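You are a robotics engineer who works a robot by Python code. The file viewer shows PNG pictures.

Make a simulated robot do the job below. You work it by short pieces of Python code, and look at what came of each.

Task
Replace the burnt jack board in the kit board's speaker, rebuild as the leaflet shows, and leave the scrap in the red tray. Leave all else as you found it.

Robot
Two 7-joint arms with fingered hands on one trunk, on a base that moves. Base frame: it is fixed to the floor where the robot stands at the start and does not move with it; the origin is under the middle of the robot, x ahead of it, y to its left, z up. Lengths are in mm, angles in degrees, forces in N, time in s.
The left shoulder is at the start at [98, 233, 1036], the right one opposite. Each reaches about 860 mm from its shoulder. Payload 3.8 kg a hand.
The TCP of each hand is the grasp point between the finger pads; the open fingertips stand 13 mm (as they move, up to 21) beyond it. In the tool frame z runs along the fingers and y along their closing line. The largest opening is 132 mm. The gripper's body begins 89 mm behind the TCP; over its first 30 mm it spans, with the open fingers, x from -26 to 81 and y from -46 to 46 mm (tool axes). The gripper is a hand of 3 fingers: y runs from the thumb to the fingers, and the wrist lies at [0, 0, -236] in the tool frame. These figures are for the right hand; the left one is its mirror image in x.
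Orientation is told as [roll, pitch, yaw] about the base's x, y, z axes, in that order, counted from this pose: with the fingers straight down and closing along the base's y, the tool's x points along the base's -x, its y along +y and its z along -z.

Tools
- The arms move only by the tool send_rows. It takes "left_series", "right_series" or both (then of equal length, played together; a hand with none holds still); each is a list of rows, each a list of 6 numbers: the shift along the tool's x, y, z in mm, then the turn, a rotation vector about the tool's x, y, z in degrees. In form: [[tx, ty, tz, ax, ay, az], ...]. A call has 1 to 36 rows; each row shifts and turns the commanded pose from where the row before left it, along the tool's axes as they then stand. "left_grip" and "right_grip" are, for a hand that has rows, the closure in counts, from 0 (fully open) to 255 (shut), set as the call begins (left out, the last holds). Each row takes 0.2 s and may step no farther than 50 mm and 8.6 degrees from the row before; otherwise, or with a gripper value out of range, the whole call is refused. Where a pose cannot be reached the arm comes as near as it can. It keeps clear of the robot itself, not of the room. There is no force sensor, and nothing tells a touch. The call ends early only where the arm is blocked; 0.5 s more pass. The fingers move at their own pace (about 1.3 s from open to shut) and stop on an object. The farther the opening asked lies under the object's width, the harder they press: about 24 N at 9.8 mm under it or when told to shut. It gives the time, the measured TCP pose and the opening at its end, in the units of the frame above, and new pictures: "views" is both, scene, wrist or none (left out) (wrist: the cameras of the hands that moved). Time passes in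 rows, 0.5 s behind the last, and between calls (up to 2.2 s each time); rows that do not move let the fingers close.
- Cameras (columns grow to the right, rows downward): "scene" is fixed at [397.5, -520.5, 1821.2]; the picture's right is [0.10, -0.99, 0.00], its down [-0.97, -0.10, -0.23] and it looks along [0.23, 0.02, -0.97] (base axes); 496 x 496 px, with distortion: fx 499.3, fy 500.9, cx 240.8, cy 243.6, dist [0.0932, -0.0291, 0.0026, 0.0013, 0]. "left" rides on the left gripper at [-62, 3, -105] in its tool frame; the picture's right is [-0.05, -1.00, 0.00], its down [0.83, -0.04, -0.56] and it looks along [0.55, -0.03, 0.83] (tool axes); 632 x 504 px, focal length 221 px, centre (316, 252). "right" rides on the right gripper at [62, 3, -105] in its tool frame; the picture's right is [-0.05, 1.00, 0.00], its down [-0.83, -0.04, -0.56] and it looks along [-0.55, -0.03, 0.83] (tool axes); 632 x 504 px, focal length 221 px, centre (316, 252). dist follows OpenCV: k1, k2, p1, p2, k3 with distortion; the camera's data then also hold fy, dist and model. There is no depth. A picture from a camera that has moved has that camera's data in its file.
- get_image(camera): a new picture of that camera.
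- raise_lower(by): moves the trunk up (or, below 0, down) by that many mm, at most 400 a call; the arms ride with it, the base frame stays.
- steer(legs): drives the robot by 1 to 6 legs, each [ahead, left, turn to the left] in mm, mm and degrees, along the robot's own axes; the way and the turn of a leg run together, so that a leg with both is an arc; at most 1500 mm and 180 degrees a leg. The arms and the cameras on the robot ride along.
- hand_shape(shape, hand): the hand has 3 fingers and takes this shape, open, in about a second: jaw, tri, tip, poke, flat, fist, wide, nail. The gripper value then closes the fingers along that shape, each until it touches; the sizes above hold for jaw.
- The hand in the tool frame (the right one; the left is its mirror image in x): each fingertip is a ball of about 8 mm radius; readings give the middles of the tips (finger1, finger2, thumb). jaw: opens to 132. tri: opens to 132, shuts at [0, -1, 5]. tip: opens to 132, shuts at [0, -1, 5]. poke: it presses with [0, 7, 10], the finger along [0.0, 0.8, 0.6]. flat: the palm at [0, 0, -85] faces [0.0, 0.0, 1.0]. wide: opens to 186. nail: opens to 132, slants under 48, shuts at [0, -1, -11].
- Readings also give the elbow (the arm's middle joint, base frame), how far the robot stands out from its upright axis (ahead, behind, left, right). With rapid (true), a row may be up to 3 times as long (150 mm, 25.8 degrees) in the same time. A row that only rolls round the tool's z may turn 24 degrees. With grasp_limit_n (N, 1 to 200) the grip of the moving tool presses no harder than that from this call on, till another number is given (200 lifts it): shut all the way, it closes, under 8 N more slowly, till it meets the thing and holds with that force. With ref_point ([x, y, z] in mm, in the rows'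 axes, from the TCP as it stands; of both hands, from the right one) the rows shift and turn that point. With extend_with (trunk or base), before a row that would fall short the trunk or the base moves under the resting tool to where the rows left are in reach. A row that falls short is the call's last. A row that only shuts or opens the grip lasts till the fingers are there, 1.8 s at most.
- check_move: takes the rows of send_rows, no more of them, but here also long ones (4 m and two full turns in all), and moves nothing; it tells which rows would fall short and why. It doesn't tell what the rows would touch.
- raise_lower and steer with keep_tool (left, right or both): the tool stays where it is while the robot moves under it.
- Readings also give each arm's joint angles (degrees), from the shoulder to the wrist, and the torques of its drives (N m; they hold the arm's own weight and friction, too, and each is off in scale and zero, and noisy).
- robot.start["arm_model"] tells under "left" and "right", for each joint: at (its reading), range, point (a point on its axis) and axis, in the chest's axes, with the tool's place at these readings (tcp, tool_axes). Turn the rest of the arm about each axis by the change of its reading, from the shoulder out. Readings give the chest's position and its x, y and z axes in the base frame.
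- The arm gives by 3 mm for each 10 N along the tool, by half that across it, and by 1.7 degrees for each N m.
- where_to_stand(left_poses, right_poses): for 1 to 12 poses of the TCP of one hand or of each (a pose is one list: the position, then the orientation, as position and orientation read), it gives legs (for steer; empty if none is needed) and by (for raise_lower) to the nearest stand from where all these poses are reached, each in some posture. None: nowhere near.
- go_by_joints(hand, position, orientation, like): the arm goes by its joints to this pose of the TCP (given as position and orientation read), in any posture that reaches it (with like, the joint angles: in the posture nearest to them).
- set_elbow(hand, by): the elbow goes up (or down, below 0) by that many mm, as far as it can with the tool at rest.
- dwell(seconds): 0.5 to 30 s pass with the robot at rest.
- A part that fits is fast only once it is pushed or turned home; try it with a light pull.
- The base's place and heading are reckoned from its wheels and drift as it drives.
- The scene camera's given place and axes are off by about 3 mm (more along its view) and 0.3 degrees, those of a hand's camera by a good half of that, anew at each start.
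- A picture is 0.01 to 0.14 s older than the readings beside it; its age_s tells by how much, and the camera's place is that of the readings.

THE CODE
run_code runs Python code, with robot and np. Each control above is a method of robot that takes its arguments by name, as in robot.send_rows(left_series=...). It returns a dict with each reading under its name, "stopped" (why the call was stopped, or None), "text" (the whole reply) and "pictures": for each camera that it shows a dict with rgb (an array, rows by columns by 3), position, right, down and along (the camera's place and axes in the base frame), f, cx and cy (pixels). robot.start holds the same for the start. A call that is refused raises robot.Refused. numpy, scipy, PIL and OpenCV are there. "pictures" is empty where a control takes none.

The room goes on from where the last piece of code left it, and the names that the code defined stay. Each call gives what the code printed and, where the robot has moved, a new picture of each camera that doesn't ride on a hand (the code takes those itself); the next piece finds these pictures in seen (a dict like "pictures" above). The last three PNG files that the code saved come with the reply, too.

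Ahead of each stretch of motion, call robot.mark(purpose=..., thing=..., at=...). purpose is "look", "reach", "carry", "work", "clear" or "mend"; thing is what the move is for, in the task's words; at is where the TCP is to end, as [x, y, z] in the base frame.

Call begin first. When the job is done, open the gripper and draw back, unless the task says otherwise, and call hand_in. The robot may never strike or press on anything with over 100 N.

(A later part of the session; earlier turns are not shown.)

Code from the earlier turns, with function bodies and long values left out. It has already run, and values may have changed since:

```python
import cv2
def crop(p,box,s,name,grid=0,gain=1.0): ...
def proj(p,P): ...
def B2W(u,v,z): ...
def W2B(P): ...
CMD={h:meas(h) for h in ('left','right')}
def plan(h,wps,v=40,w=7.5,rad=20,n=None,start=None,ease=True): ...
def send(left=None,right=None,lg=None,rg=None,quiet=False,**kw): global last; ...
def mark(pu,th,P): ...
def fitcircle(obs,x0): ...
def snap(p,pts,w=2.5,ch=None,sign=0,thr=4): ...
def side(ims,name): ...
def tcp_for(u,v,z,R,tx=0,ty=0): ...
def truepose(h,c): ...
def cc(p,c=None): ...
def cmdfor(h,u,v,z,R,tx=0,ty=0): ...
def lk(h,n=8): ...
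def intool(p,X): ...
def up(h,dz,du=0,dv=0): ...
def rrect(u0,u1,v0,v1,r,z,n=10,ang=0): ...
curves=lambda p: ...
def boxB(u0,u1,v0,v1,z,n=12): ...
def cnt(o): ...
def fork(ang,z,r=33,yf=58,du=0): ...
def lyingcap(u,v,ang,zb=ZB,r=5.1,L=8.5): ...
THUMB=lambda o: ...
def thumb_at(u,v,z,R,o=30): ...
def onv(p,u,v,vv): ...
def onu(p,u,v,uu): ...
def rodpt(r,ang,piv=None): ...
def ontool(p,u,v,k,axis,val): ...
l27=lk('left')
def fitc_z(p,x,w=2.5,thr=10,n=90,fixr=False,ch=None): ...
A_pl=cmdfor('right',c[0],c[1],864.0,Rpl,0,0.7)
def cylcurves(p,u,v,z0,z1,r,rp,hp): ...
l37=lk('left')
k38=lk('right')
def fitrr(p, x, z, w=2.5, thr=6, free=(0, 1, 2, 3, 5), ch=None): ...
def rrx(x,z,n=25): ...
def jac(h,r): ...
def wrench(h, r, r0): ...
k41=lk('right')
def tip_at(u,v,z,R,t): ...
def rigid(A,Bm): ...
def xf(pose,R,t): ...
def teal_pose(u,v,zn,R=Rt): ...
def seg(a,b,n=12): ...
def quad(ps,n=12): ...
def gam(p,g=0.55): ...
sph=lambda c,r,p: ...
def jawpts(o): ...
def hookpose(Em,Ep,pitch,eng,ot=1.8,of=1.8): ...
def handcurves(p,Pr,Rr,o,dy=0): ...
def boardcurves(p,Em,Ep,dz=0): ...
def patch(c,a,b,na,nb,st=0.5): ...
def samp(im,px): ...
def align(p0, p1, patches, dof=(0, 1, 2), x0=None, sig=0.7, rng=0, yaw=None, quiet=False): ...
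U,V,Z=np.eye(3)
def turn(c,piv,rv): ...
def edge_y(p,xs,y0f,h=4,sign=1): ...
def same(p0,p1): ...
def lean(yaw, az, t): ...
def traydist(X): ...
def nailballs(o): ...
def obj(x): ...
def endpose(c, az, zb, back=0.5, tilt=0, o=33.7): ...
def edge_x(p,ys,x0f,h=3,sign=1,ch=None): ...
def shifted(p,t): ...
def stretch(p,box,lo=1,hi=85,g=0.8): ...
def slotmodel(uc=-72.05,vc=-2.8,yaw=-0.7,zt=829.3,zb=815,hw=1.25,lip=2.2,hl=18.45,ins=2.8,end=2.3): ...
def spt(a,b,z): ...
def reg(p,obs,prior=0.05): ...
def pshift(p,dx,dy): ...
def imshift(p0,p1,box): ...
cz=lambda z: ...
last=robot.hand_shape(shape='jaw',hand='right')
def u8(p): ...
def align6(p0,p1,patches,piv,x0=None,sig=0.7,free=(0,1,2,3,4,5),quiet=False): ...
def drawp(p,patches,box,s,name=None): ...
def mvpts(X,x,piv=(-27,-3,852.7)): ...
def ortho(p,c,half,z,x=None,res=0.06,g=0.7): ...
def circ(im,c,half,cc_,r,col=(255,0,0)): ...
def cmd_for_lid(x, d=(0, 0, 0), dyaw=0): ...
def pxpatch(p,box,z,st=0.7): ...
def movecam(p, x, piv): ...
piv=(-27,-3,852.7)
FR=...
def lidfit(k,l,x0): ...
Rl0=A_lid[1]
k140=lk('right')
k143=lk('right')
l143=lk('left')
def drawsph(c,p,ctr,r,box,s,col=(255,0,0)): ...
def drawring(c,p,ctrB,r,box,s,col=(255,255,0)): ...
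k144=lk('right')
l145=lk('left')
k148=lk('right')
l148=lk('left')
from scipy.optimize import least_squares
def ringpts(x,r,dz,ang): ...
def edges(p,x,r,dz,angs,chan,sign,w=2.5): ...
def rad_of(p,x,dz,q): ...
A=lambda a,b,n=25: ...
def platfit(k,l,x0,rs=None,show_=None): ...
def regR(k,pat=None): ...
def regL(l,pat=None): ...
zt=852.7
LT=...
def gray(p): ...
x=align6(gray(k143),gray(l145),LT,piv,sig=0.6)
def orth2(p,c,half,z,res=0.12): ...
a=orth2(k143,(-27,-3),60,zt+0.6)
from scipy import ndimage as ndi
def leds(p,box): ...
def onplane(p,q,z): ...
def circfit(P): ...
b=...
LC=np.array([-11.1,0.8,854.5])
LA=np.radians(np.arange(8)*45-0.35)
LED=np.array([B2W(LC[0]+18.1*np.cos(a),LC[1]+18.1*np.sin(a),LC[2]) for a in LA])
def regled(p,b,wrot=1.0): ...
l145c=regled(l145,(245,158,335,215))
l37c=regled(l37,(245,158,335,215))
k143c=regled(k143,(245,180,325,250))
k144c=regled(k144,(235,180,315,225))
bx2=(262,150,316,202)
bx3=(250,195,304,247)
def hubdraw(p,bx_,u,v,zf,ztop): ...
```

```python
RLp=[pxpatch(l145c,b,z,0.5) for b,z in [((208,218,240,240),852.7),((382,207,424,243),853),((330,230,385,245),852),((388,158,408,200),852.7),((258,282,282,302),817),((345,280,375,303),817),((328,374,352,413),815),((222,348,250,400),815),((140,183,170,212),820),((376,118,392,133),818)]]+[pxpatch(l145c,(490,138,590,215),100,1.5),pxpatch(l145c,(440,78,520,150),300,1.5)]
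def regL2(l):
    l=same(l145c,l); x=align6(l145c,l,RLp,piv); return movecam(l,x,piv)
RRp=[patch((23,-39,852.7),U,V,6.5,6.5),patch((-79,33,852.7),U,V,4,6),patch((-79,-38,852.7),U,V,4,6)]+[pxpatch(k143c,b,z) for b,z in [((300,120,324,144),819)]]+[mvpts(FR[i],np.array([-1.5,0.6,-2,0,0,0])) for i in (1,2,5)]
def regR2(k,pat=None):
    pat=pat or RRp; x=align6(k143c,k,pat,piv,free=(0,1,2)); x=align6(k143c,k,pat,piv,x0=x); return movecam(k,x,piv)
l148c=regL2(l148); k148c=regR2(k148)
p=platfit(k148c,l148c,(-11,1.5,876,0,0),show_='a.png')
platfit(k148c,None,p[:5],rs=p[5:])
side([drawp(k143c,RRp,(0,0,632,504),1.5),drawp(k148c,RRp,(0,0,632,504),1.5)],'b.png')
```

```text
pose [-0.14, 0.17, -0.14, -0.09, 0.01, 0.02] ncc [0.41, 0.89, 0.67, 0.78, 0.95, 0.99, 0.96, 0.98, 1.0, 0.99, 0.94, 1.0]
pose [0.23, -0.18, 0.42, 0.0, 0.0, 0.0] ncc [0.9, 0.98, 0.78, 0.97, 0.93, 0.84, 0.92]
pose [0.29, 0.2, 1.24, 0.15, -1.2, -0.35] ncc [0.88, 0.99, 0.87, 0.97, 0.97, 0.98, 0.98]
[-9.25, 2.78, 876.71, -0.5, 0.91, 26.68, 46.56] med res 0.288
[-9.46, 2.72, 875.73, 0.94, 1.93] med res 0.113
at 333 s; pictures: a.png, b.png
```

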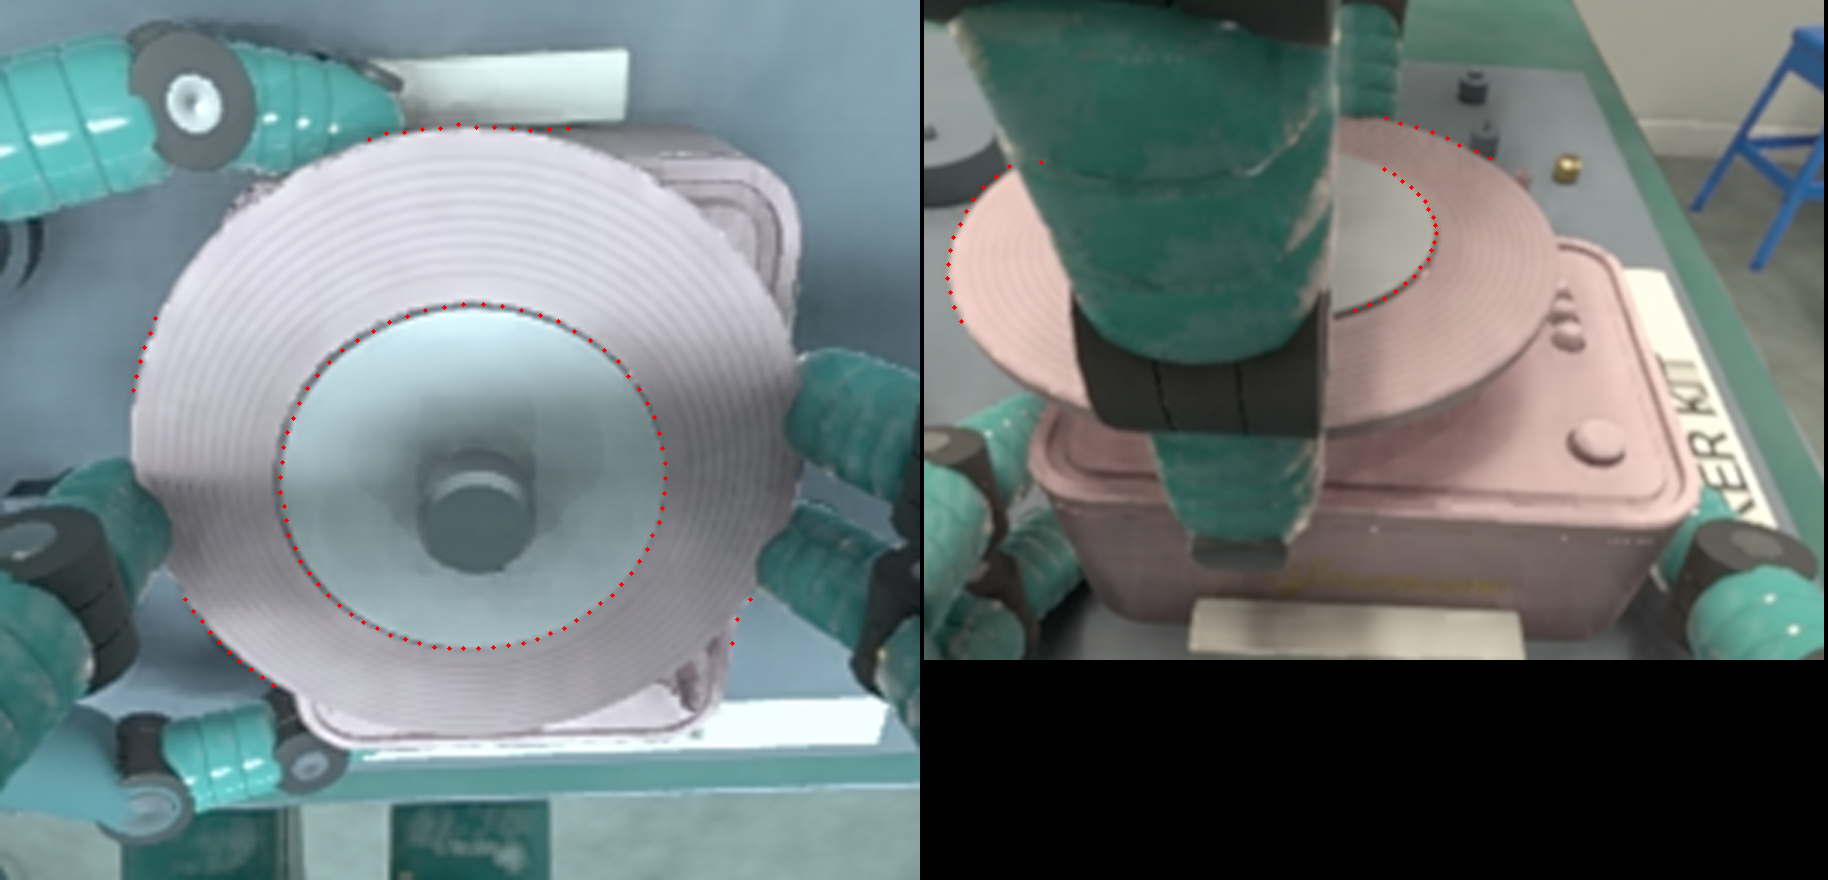

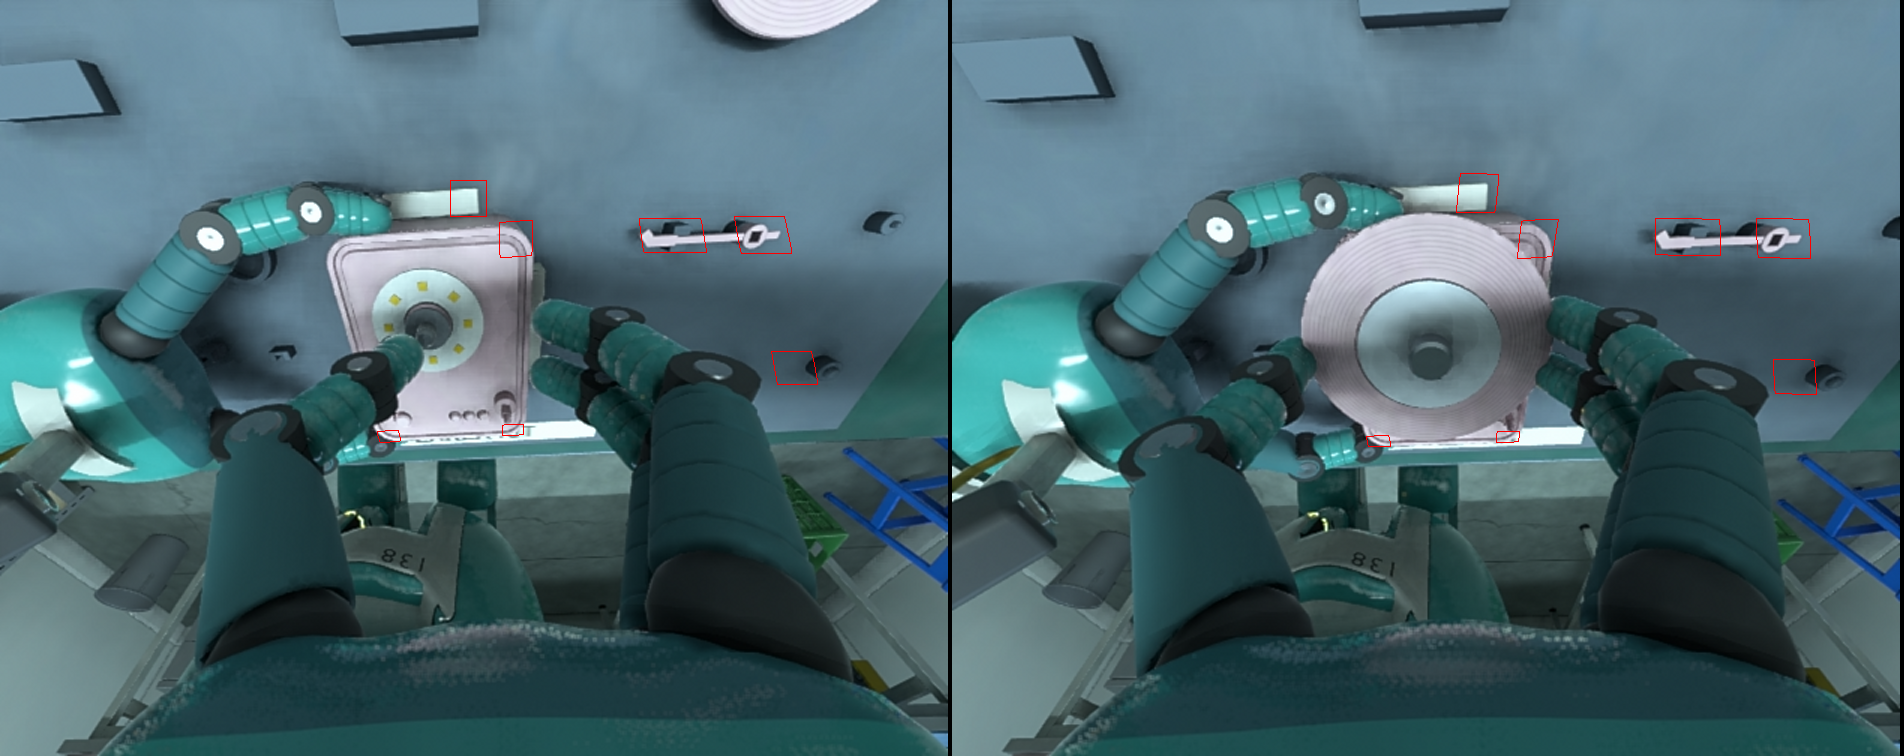

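```python
def rotmeas(p,pm):
    # cmd-based picture turned by the measured orientation error
    return p
RRp=[patch((24,-40,852.7),U,V,5.5,5.5),patch((-79,33,852.7),U,V,4,6),patch((-80,-38,852.7),U,V,3.5,6)]+[pxpatch(k143c,b,z) for b,z in [((300,120,324,137),819),((428,148,470,166),818),((492,145,526,168),820),((536,232,562,256),816),((30,36,84,80),817),((226,12,322,34),815)]]
def regR2(k,pat=None,x0=None):
    pat=pat or RRp; x=align6(k143c,k,pat,piv,free=(0,1,2,5),x0=x0); return movecam(k,x,piv)
k148c=regR2(k148)
align6(k143c,k148,RRp,piv)
align6(k143c,k148c,RRp[:3],piv,free=(0,1))
p=platfit(k148c,l148c,(-11,1.5,876,0,0))
def platdraw(k,l,x,r=(26.6,46.4),name='a.png'):
    ims=[]
    for pp,bx_,sc in ((k,(225,130,410,305),5),(l,(170,95,390,250),4.5)):
        c=crop(gam(pp,0.8),bx_,sc,None,grid=20)
        for rr,dz in ((r[0],0.9),(r[1],0)):
            for q in proj(pp,ringpts(x,rr,dz,A(0,356,90))): cv2.circle(c,tuple(np.round((q-np.array(bx_[:2])+0.5)*sc).astype(int)),1,(255,0,0),-1)
        ims.append(c)
    side(ims,name)
platdraw(k148c,l148c,p[:5],p[5:])
```

```text
pose [0.54, 0.01, 0.5, 0.0, 0.0, -0.25] ncc [0.91, 0.99, 0.82, 0.99, 0.96, 0.93, 0.92, 0.97, 0.98]
pose [0.2, -0.11, 0.41, 0.02, -0.41, -0.23] ncc [0.91, 0.97, 0.84, 0.99, 0.97, 0.96, 0.94, 0.99, 0.97]
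pose [0.16, 0.18, 0.0, 0.0, 0.0, 0.0] ncc [0.91, 0.99, 0.84]
[-10.03, 2.92, 877.28, 0.23, 0.48, 26.63, 46.53] med res 0.127
at 333 s; pictures: a.png
```

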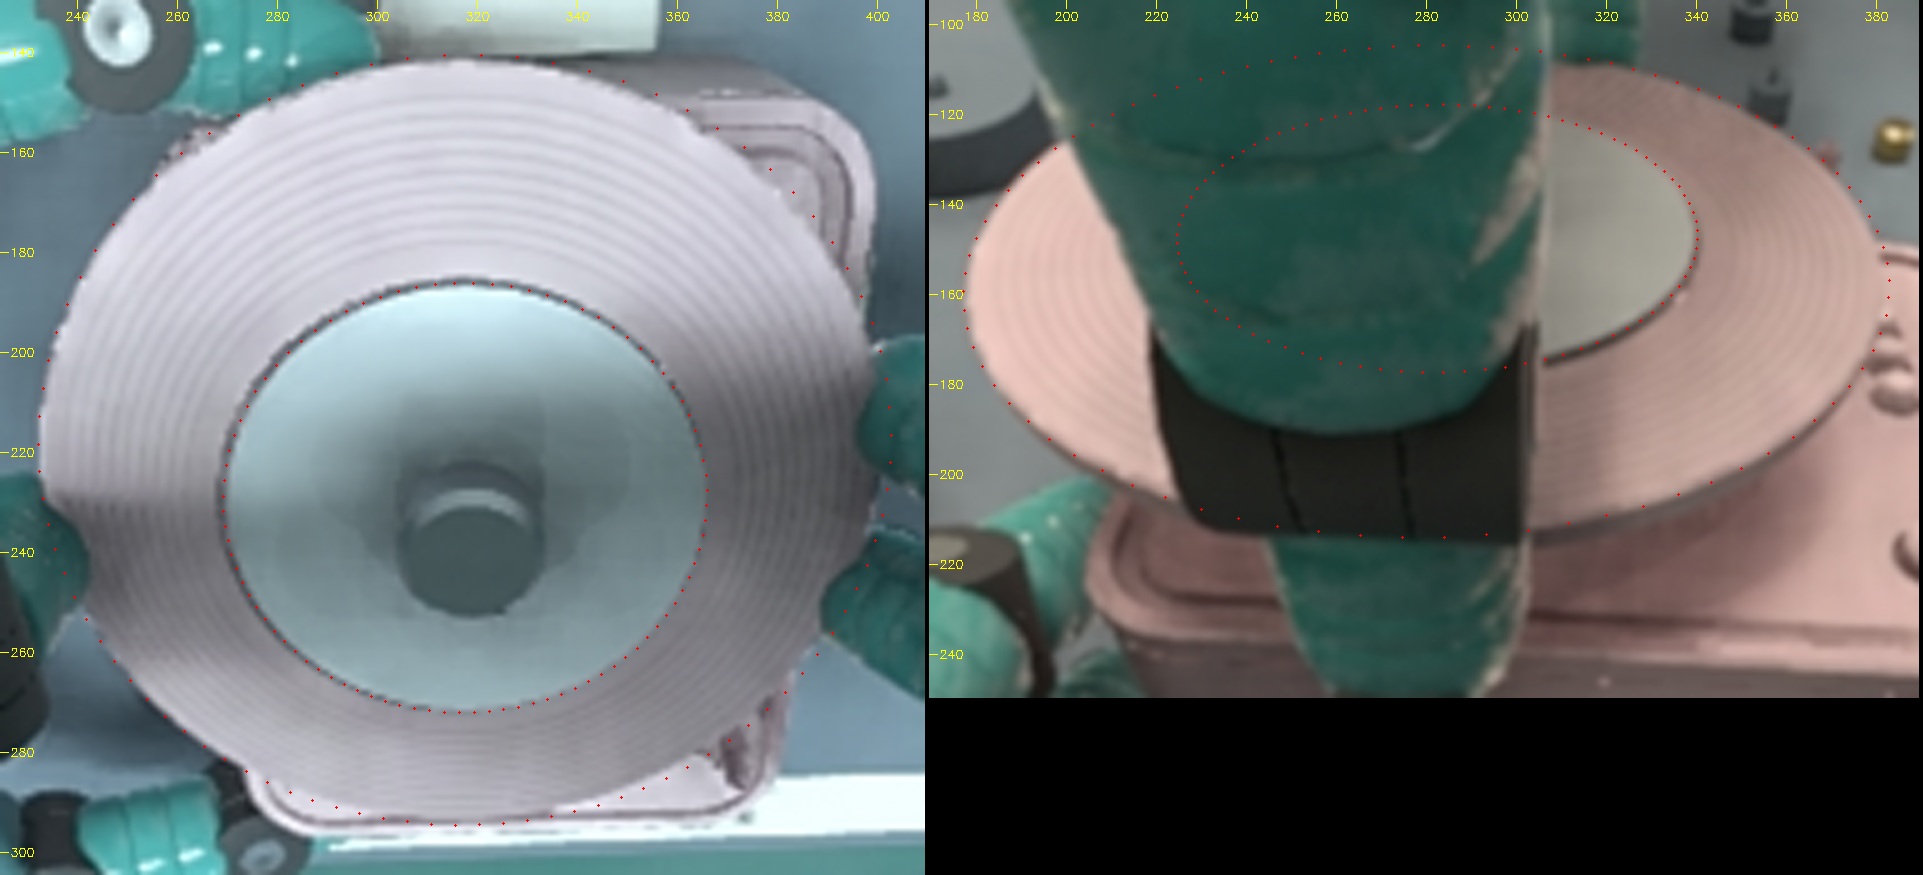

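```python
HUB=np.array([-11.6,0.35])
tg=up('right',-5.8,-1.65,-2.6)
mark('carry','platter',tg[0])
send(right=plan('right',[tg],v=2.5))
k149=lk('right'); l149=lk('left'); r149=last
k149c=regR2(k149); l149c=regL2(l149)
p=platfit(k149c,l149c,(-11.6,0.4,871.5,0,0),rs=(26.63,46.53))
platdraw(k149c,l149c,p[:5],(26.63,46.53))
```

```text
right B [-12.7  -0.3 873.1] err [ 1.   0.7 -0.1] [0.  0.  0.3] open 79.2 q [126.4, 67.7, -77.0, 125.2, -74.7, 87.3, -4.1] elbow [ -63.8 -297.7 1115.2]
right settled B [-15.7  -0.9 873.1] minus cmd [-2.   0.1 -0.1] [-0.0, 0.01, 0.3]
left settled B [-27.7  27.5 833.1] minus cmd [-2.4  0.  -0.4] [-0.16, -0.02, -0.1]
pose [1.19, -0.37, 0.35, 0.0, 0.0, -0.27] ncc [0.89, 0.99, 0.8, 0.99, 0.96, 0.9, 0.92, 0.98, 0.36]
pose [-0.15, 0.15, -0.14, -0.1, 0.0, 0.01] ncc [0.44, 0.88, 0.54, 0.72, 0.98, 0.99, 0.97, 0.99, 1.0, 0.99, 0.94, 0.99]
[-12.21, 0.66, 871.7, 0.25, 0.4] med res 0.129
at 334 s; pictures: scene, a.png
```

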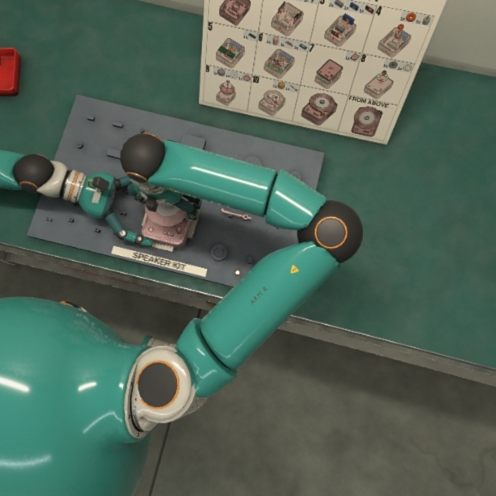

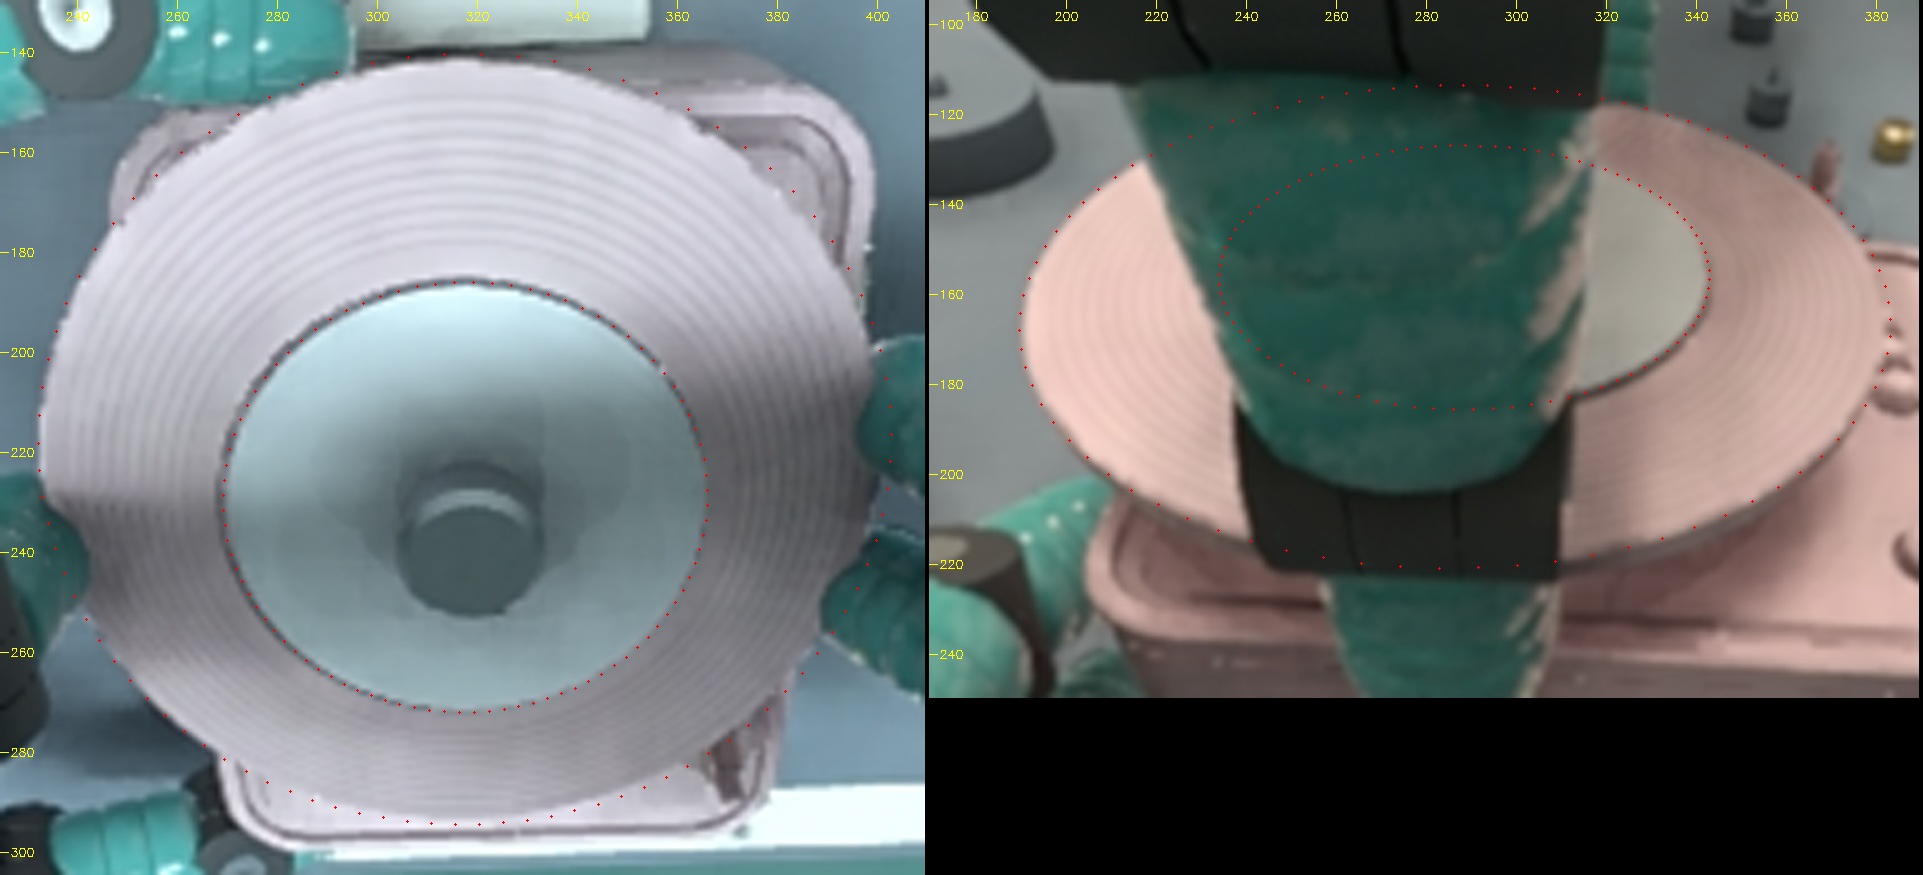

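```python
p1=up('right',-1.0,0.55,-0.3); tg=up('right',-5.2,0.55,-0.3)
mark('carry','platter',tg[0])
send(right=[p1]+plan('right',[tg],v=1.5,start=p1))
k150=lk('right'); l150=lk('left')
k150c=regR2(k150,RRp[:-1]); l150c=regL2(l150)
p=platfit(k150c,l150c,(-11.6,0.4,866.5,0,0),rs=(26.63,46.53))
print(wrench('right',last,r149))
platdraw(k150c,l150c,p[:5],(26.63,46.53))
```

```text
right B [-12.8  -1.1 868.2] err [0.3 0.2 0.2] [0.  0.  0.3] open 79.2 q [125.8, 67.7, -77.3, 125.3, -75.4, 87.0, -4.2] elbow [ -59.5 -296.2 1113.1]
right settled B [-14.3  -1.  868.2] minus cmd [-1.2  0.3  0.2] [0.0, 0.03, 0.34]
left settled B [-27.7  27.5 833.1] minus cmd [-2.4  0.  -0.4] [-0.16, -0.02, -0.11]
pose [0.74, 0.09, 0.21, 0.0, 0.0, -0.3] ncc [0.89, 0.99, 0.79, 0.99, 0.94, 0.87, 0.9, 0.97]
pose [-0.16, 0.15, -0.11, -0.1, -0.01, 0.0] ncc [0.3, 0.89, 0.57, 0.78, 0.97, 0.99, 0.97, 0.99, 1.0, 0.99, 0.94, 1.0]
[-11.29, 0.0, 866.62, 0.12, 0.31] med res 0.128
[  -0.9   -1.2    0.1  267.9 -197.     0.6]
at 336 s; pictures: scene, a.png
```

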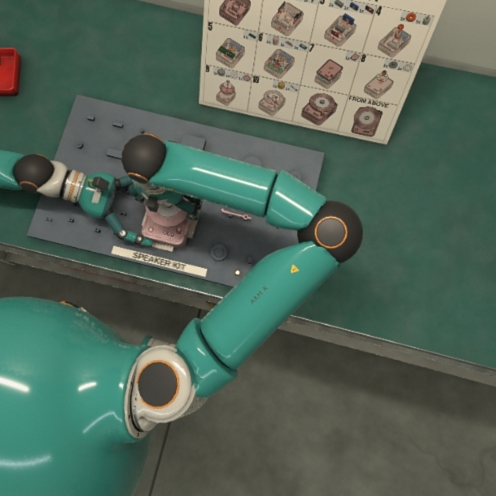

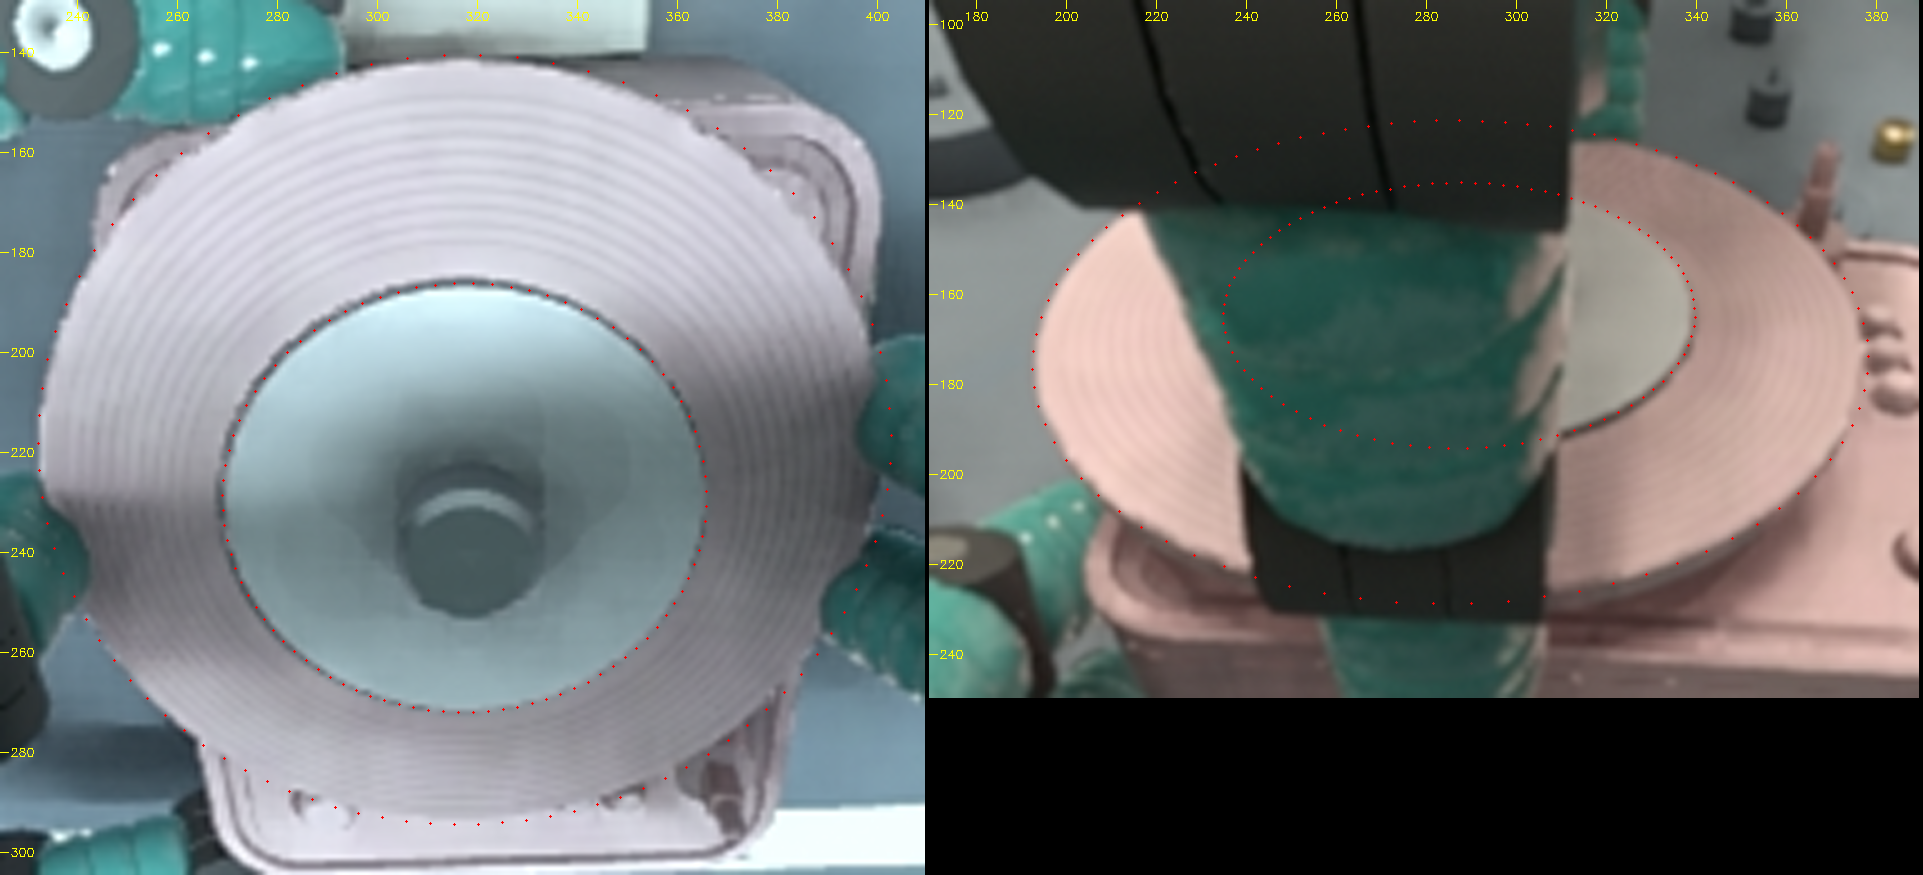

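```python
tg=up('right',-5.0,-0.25,0.3)
mark('carry','platter',tg[0])
send(right=plan('right',[tg],v=1.4))
k151=lk('right'); l151=lk('left')
k151c=regR2(k151,RRp[:-1]); l151c=regL2(l151)
p=platfit(k151c,l151c,(-11.6,0.4,861.8,0,0),rs=(26.63,46.53))
print(wrench('right',last,r149))
platdraw(k151c,l151c,p[:5],(26.63,46.53))
```

```text
right B [-12.1  -0.9 863. ] err [1.3 0.1 0. ] [-0.1 -0.   0.3] open 79.2 q [126.8, 67.7, -79.0, 125.5, -75.6, 85.9, -4.1] elbow [ -60.4 -298.6 1116.6]
right settled B [-13.7  -0.4 864.3] minus cmd [-0.3  0.6  1.3] [-0.05, 0.03, 0.39]
left settled B [-27.7  27.5 833.1] minus cmd [-2.4  0.1 -0.5] [-0.2, -0.01, -0.1]
pose [0.82, 0.34, 0.36, 0.0, 0.0, -0.34] ncc [0.88, 0.98, 0.72, 0.98, 0.92, 0.81, 0.89, 0.96]
pose [-0.16, 0.09, -0.09, -0.07, -0.04, -0.02] ncc [0.64, 0.88, 0.43, 0.81, 0.95, 0.99, 0.98, 0.99, 1.0, 0.98, 0.94, 1.0]
[-11.65, 0.1, 861.43, 0.16, 0.22] med res 0.135
[  0.2  -2.1   2.2 382.3 168.9  41.1]
at 337 s; pictures: scene, a.png
```

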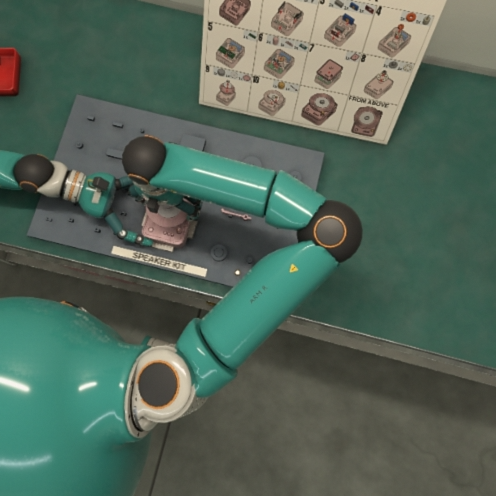

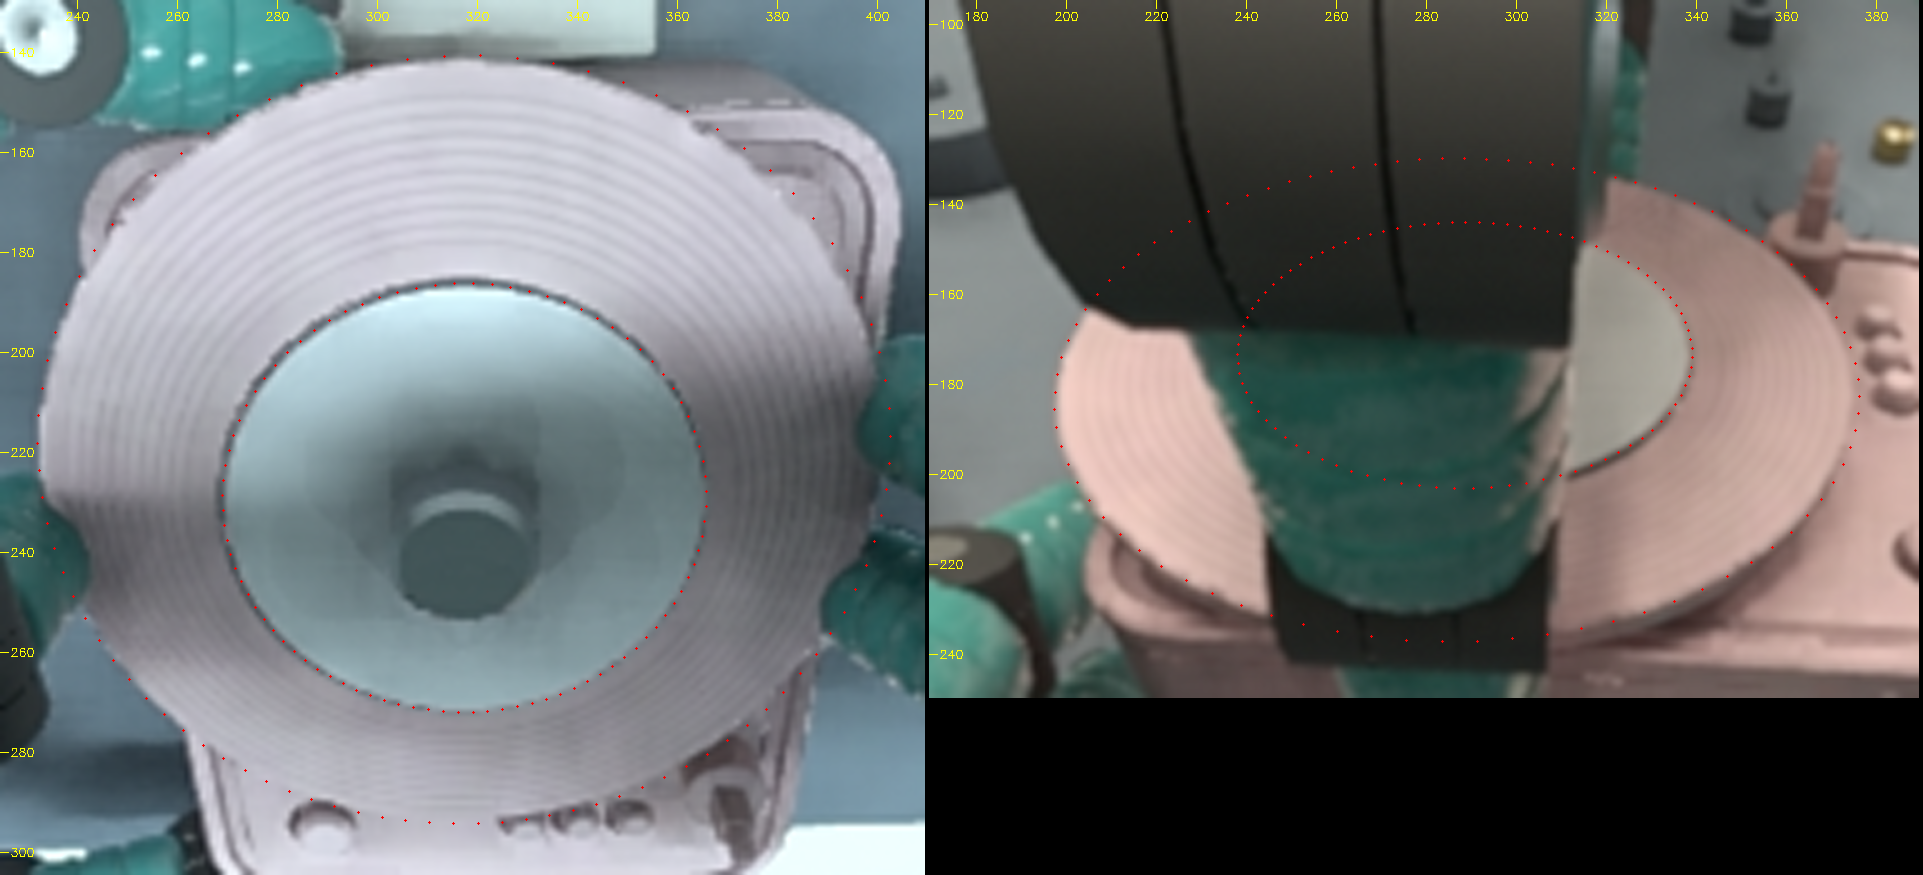

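```python
mark('clear','platter',up('right',20)[0])
p0=up('right',-0.3)
send(right=[p0,p0]+plan('right',[up('right',17)],v=9,start=p0),rg=cnt(102),grasp_limit_n=200,quiet=True)
tH=(B2W(-12.2,-31.3,887.5),Rl0)
mark('reach','spindle cap',tH[0])
w=(B2W(-13,-6,892),Rl0)
send(right=plan('right',[w,tH],v=11,rad=8),rg=cnt(44))
k152=lk('right'); l152=lk('left'); r152=last
l152c=regL2(l152)
print(last['right_fingertips'])
box=(250,130,330,210)
print([n for n in (8,9,10,11,12,13,14,16,18,20,22,23,24,25,26,27,30) ])
side([crop(gam(l27,0.7),box,8,None,grid=10),crop(gam(l152,0.7),box,8,None,grid=10),crop(gam(k152,0.7),(235,185,315,265),8,None,grid=10)],'a.png')
```

```text
right B [-12.7 -32.1 888.7] err [-0.5 -0.8  1.2] [-0.  -0.1  0. ] open 46.4 q [127.5, 73.5, -76.5, 126.1, -72.4, 89.1, -7.5] elbow [ -83.4 -321.8 1122.8]
right settled B [-12.  -32.3 889.4] minus cmd [ 0.2 -1.   1.9] [0.02, -0.12, -0.05]
left settled B [-27.7  27.4 833.2] minus cmd [-2.4  0.  -0.4] [-0.17, -0.02, -0.11]
pose [-0.19, 0.08, -0.12, -0.11, -0.03, -0.01] ncc [0.59, 0.94, 0.43, 0.9, 0.99, 0.99, 0.99, 0.99, 1.0, 0.96, 0.94, 1.0]
[[11.4, 28.1, 4.9], [-12.0, 27.9, 4.8], [-0.4, -33.9, 3.9]]
[8, 9, 10, 11, 12, 13, 14, 16, 18, 20, 22, 23, 24, 25, 26, 27, 30]
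at 341 s; pictures: scene, a.png
```

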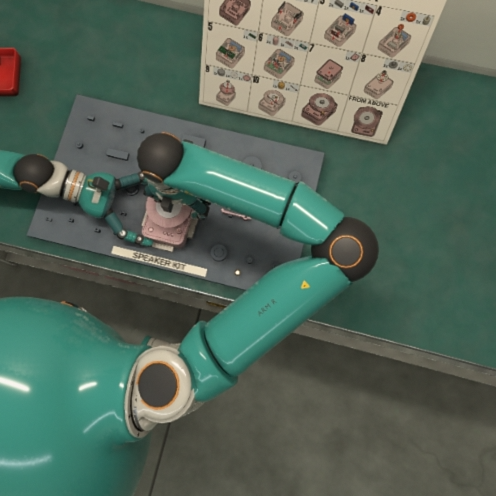

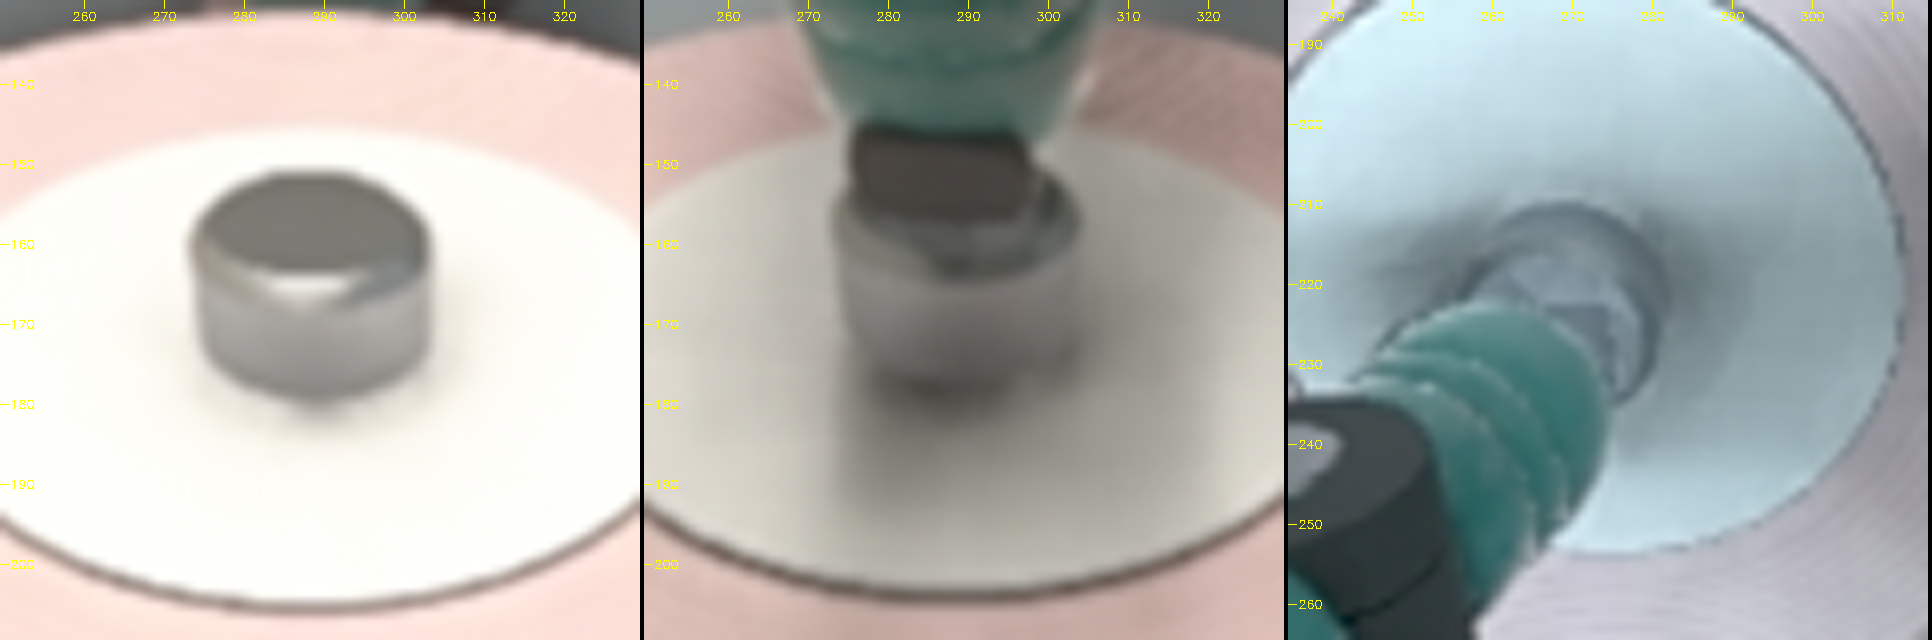

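```python
p1=up('right',-2.0,-0.6,-1.5); p2=up('right',-12.8,-0.6,-1.5)
mark('work','spindle cap',p2[0])
send(right=[p1]+plan('right',[p2],v=2.5,start=p1))
k153=lk('right'); l153=lk('left')
print(wrench('right',last,r152),last['right_fingertips'])
side([crop(gam(l27,0.7),box,8,None,grid=10),crop(gam(l153,0.7),box,8,None,grid=10),crop(gam(k153,0.7),(235,185,315,265),8,None,grid=10)],'a.png')
```

```text
right B [-12.4 -30.9 882.7] err [0.4 1.9 8. ] [ 1.1 -0.4  0.2] open 43.0 q [126.4, 74.2, -76.2, 126.7, -73.1, 87.8, -8.0] elbow [ -84.3 -325.6 1118.3]
right settled B [-13.  -31.9 884.3] minus cmd [-0.2  0.9  9.6] [1.07, -0.31, 0.13]
left settled B [-27.8  27.7 833.1] minus cmd [-2.5  0.2 -0.4] [-0.13, -0.01, -0.05]
[   0.    -3.3  -17.9  523.5 -297.2   46.5] [[12.2, 30.3, 4.5], [-12.1, 30.3, 4.4], [-0.6, -27.9, 4.1]]
at 343 s; pictures: scene, a.png
```

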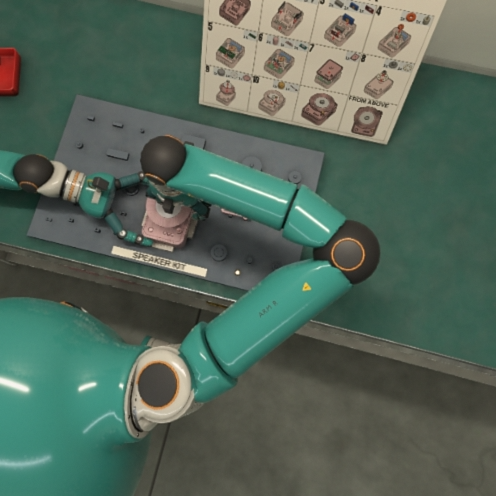

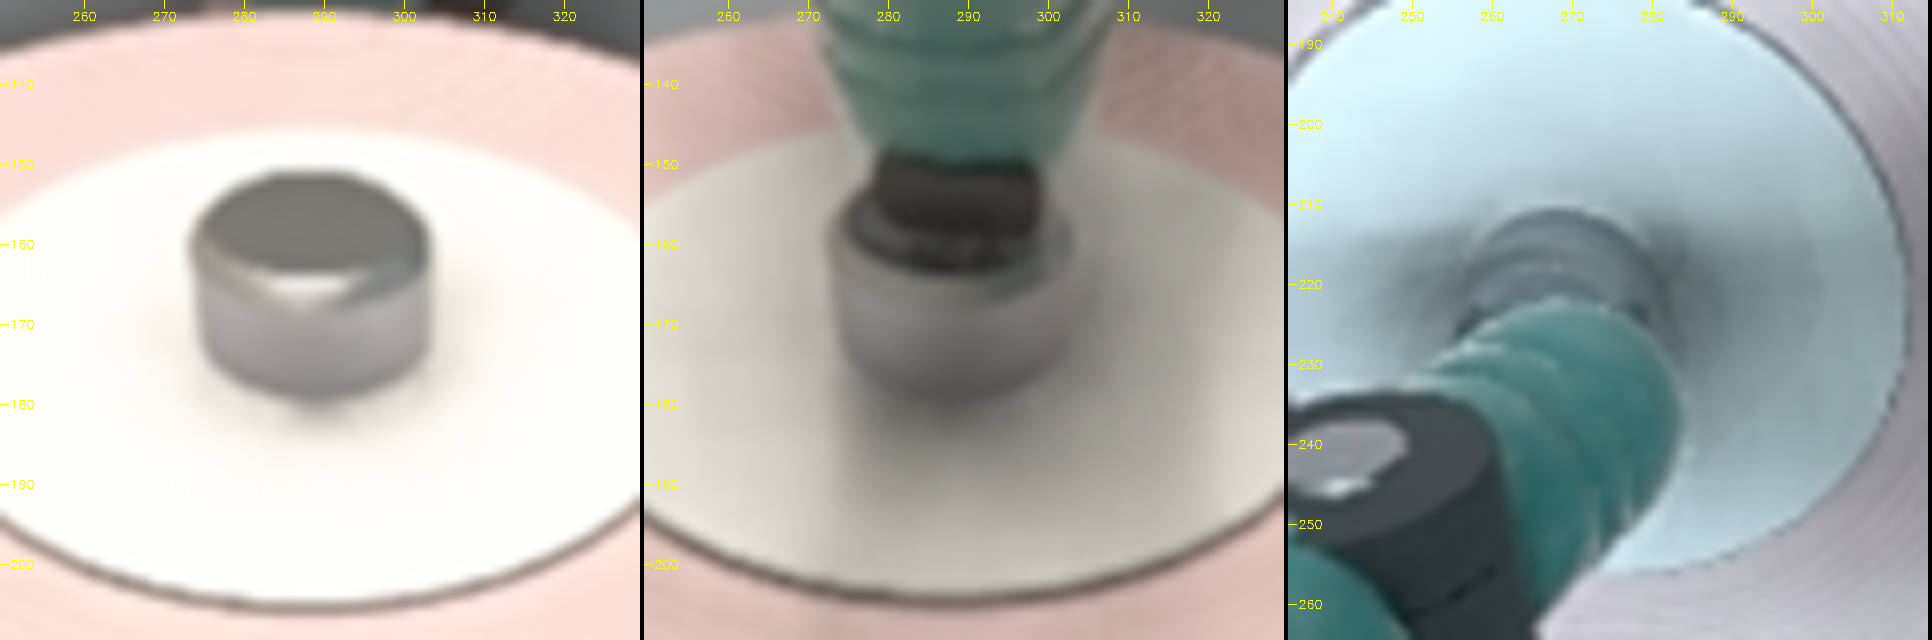

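```python
pG=(B2W(-13.0,-0.3,863.3),A_pl[1])
mark('work','platter',pG[0])
send(right=plan('right',[up('right',13)],v=7),quiet=True)
send(right=plan('right',[(B2W(-13,-2,888),A_pl[1]),(B2W(-13,-0.3,880),A_pl[1]),pG],v=10,rad=5),rg=cnt(104))
send(right=[CMD['right']],rg=255,grasp_limit_n=5)
k154=lk('right'); l154=lk('left'); r154=last
k154c=regR2(k154,RRp[:-1]); l154c=regL2(l154)
p=platfit(k154c,l154c,(-11.6,0.4,861.3,0,0),rs=(26.63,46.53))
mark('work','platter',up('right',3.0)[0])
send(right=plan('right',[up('right',3.0)],v=1.5))
k155=lk('right'); l155=lk('left')
k155c=regR2(k155,RRp[:-1]); l155c=regL2(l155)
p=platfit(k155c,l155c,(-11.6,0.4,861.8,0,0),rs=(26.63,46.53))
print(wrench('right',last,r154))
side([crop(gam(k154,0.7),(225,130,410,310),5,None),crop(gam(k155,0.7),(225,130,410,310),5,None)],'a.png')
```

```text
right B [-13.3  -1.3 862.2] err [-0.3 -1.  -1.1] [-0.2  0.2 -0. ] open 101.5 q [126.9, 67.5, -78.7, 125.3, -75.2, 86.3, -3.6] elbow [ -58.9 -297.  1113.6]
right B [-13.3  -1.5 862.5] err [-0.3 -1.2 -0.8] [-0.2  0.2 -0. ] open 82.6 q [126.9, 67.6, -78.7, 125.3, -75.2, 86.3, -3.6] elbow [ -58.9 -297.  1113.6]
right settled B [-13.2  -1.7 863.9] minus cmd [-0.2 -1.4  0.6] [-0.13, 0.13, -0.18]
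left settled B [-27.6  27.7 833.2] minus cmd [-2.3  0.2 -0.4] [-0.11, -0.04, -0.12]
pose [1.31, 0.66, -0.03, 0.0, 0.0, 0.16] ncc [0.89, 0.98, 0.71, 0.97, 0.92, 0.77, 0.86, 0.94]
pose [-0.23, 0.06, -0.1, -0.2, -0.02, -0.01] ncc [0.69, 0.89, 0.44, 0.82, 0.9, 0.98, 0.97, 0.99, 1.0, 0.98, 0.96, 0.99]
[-11.28, 0.71, 861.03, -0.45, 0.34] med res 0.176
right B [-12.2   0.5 864.7] err [ 0.8  0.8 -1.6] [-0.2  0.3 -0. ] open 81.2 q [127.1, 67.5, -78.5, 125.1, -75.0, 86.5, -3.8] elbow [ -58.9 -297.  1113.6]
right settled B [-13.1  -0.7 866.1] minus cmd [-0.1 -0.4 -0.2] [-0.12, 0.19, -0.17]
left settled B [-27.5  27.6 833.2] minus cmd [-2.2  0.1 -0.4] [-0.11, -0.04, -0.12]
pose [0.86, 0.42, 1.49, 0.0, 0.0, 0.15] ncc [0.9, 0.98, 0.7, 0.97, 0.92, 0.78, 0.87, 0.92]
pose [-0.24, 0.1, -0.12, -0.17, 0.03, 0.02] ncc [0.52, 0.89, 0.46, 0.82, 0.9, 0.98, 0.97, 0.99, 1.0, 0.99, 0.95, 0.99]
[-10.87, 0.47, 861.98, -0.47, 0.56] med res 0.174
[  -0.8   -1.7    3.4  331.8 -202.   -23.9]
at 348 s; pictures: scene, a.png
```

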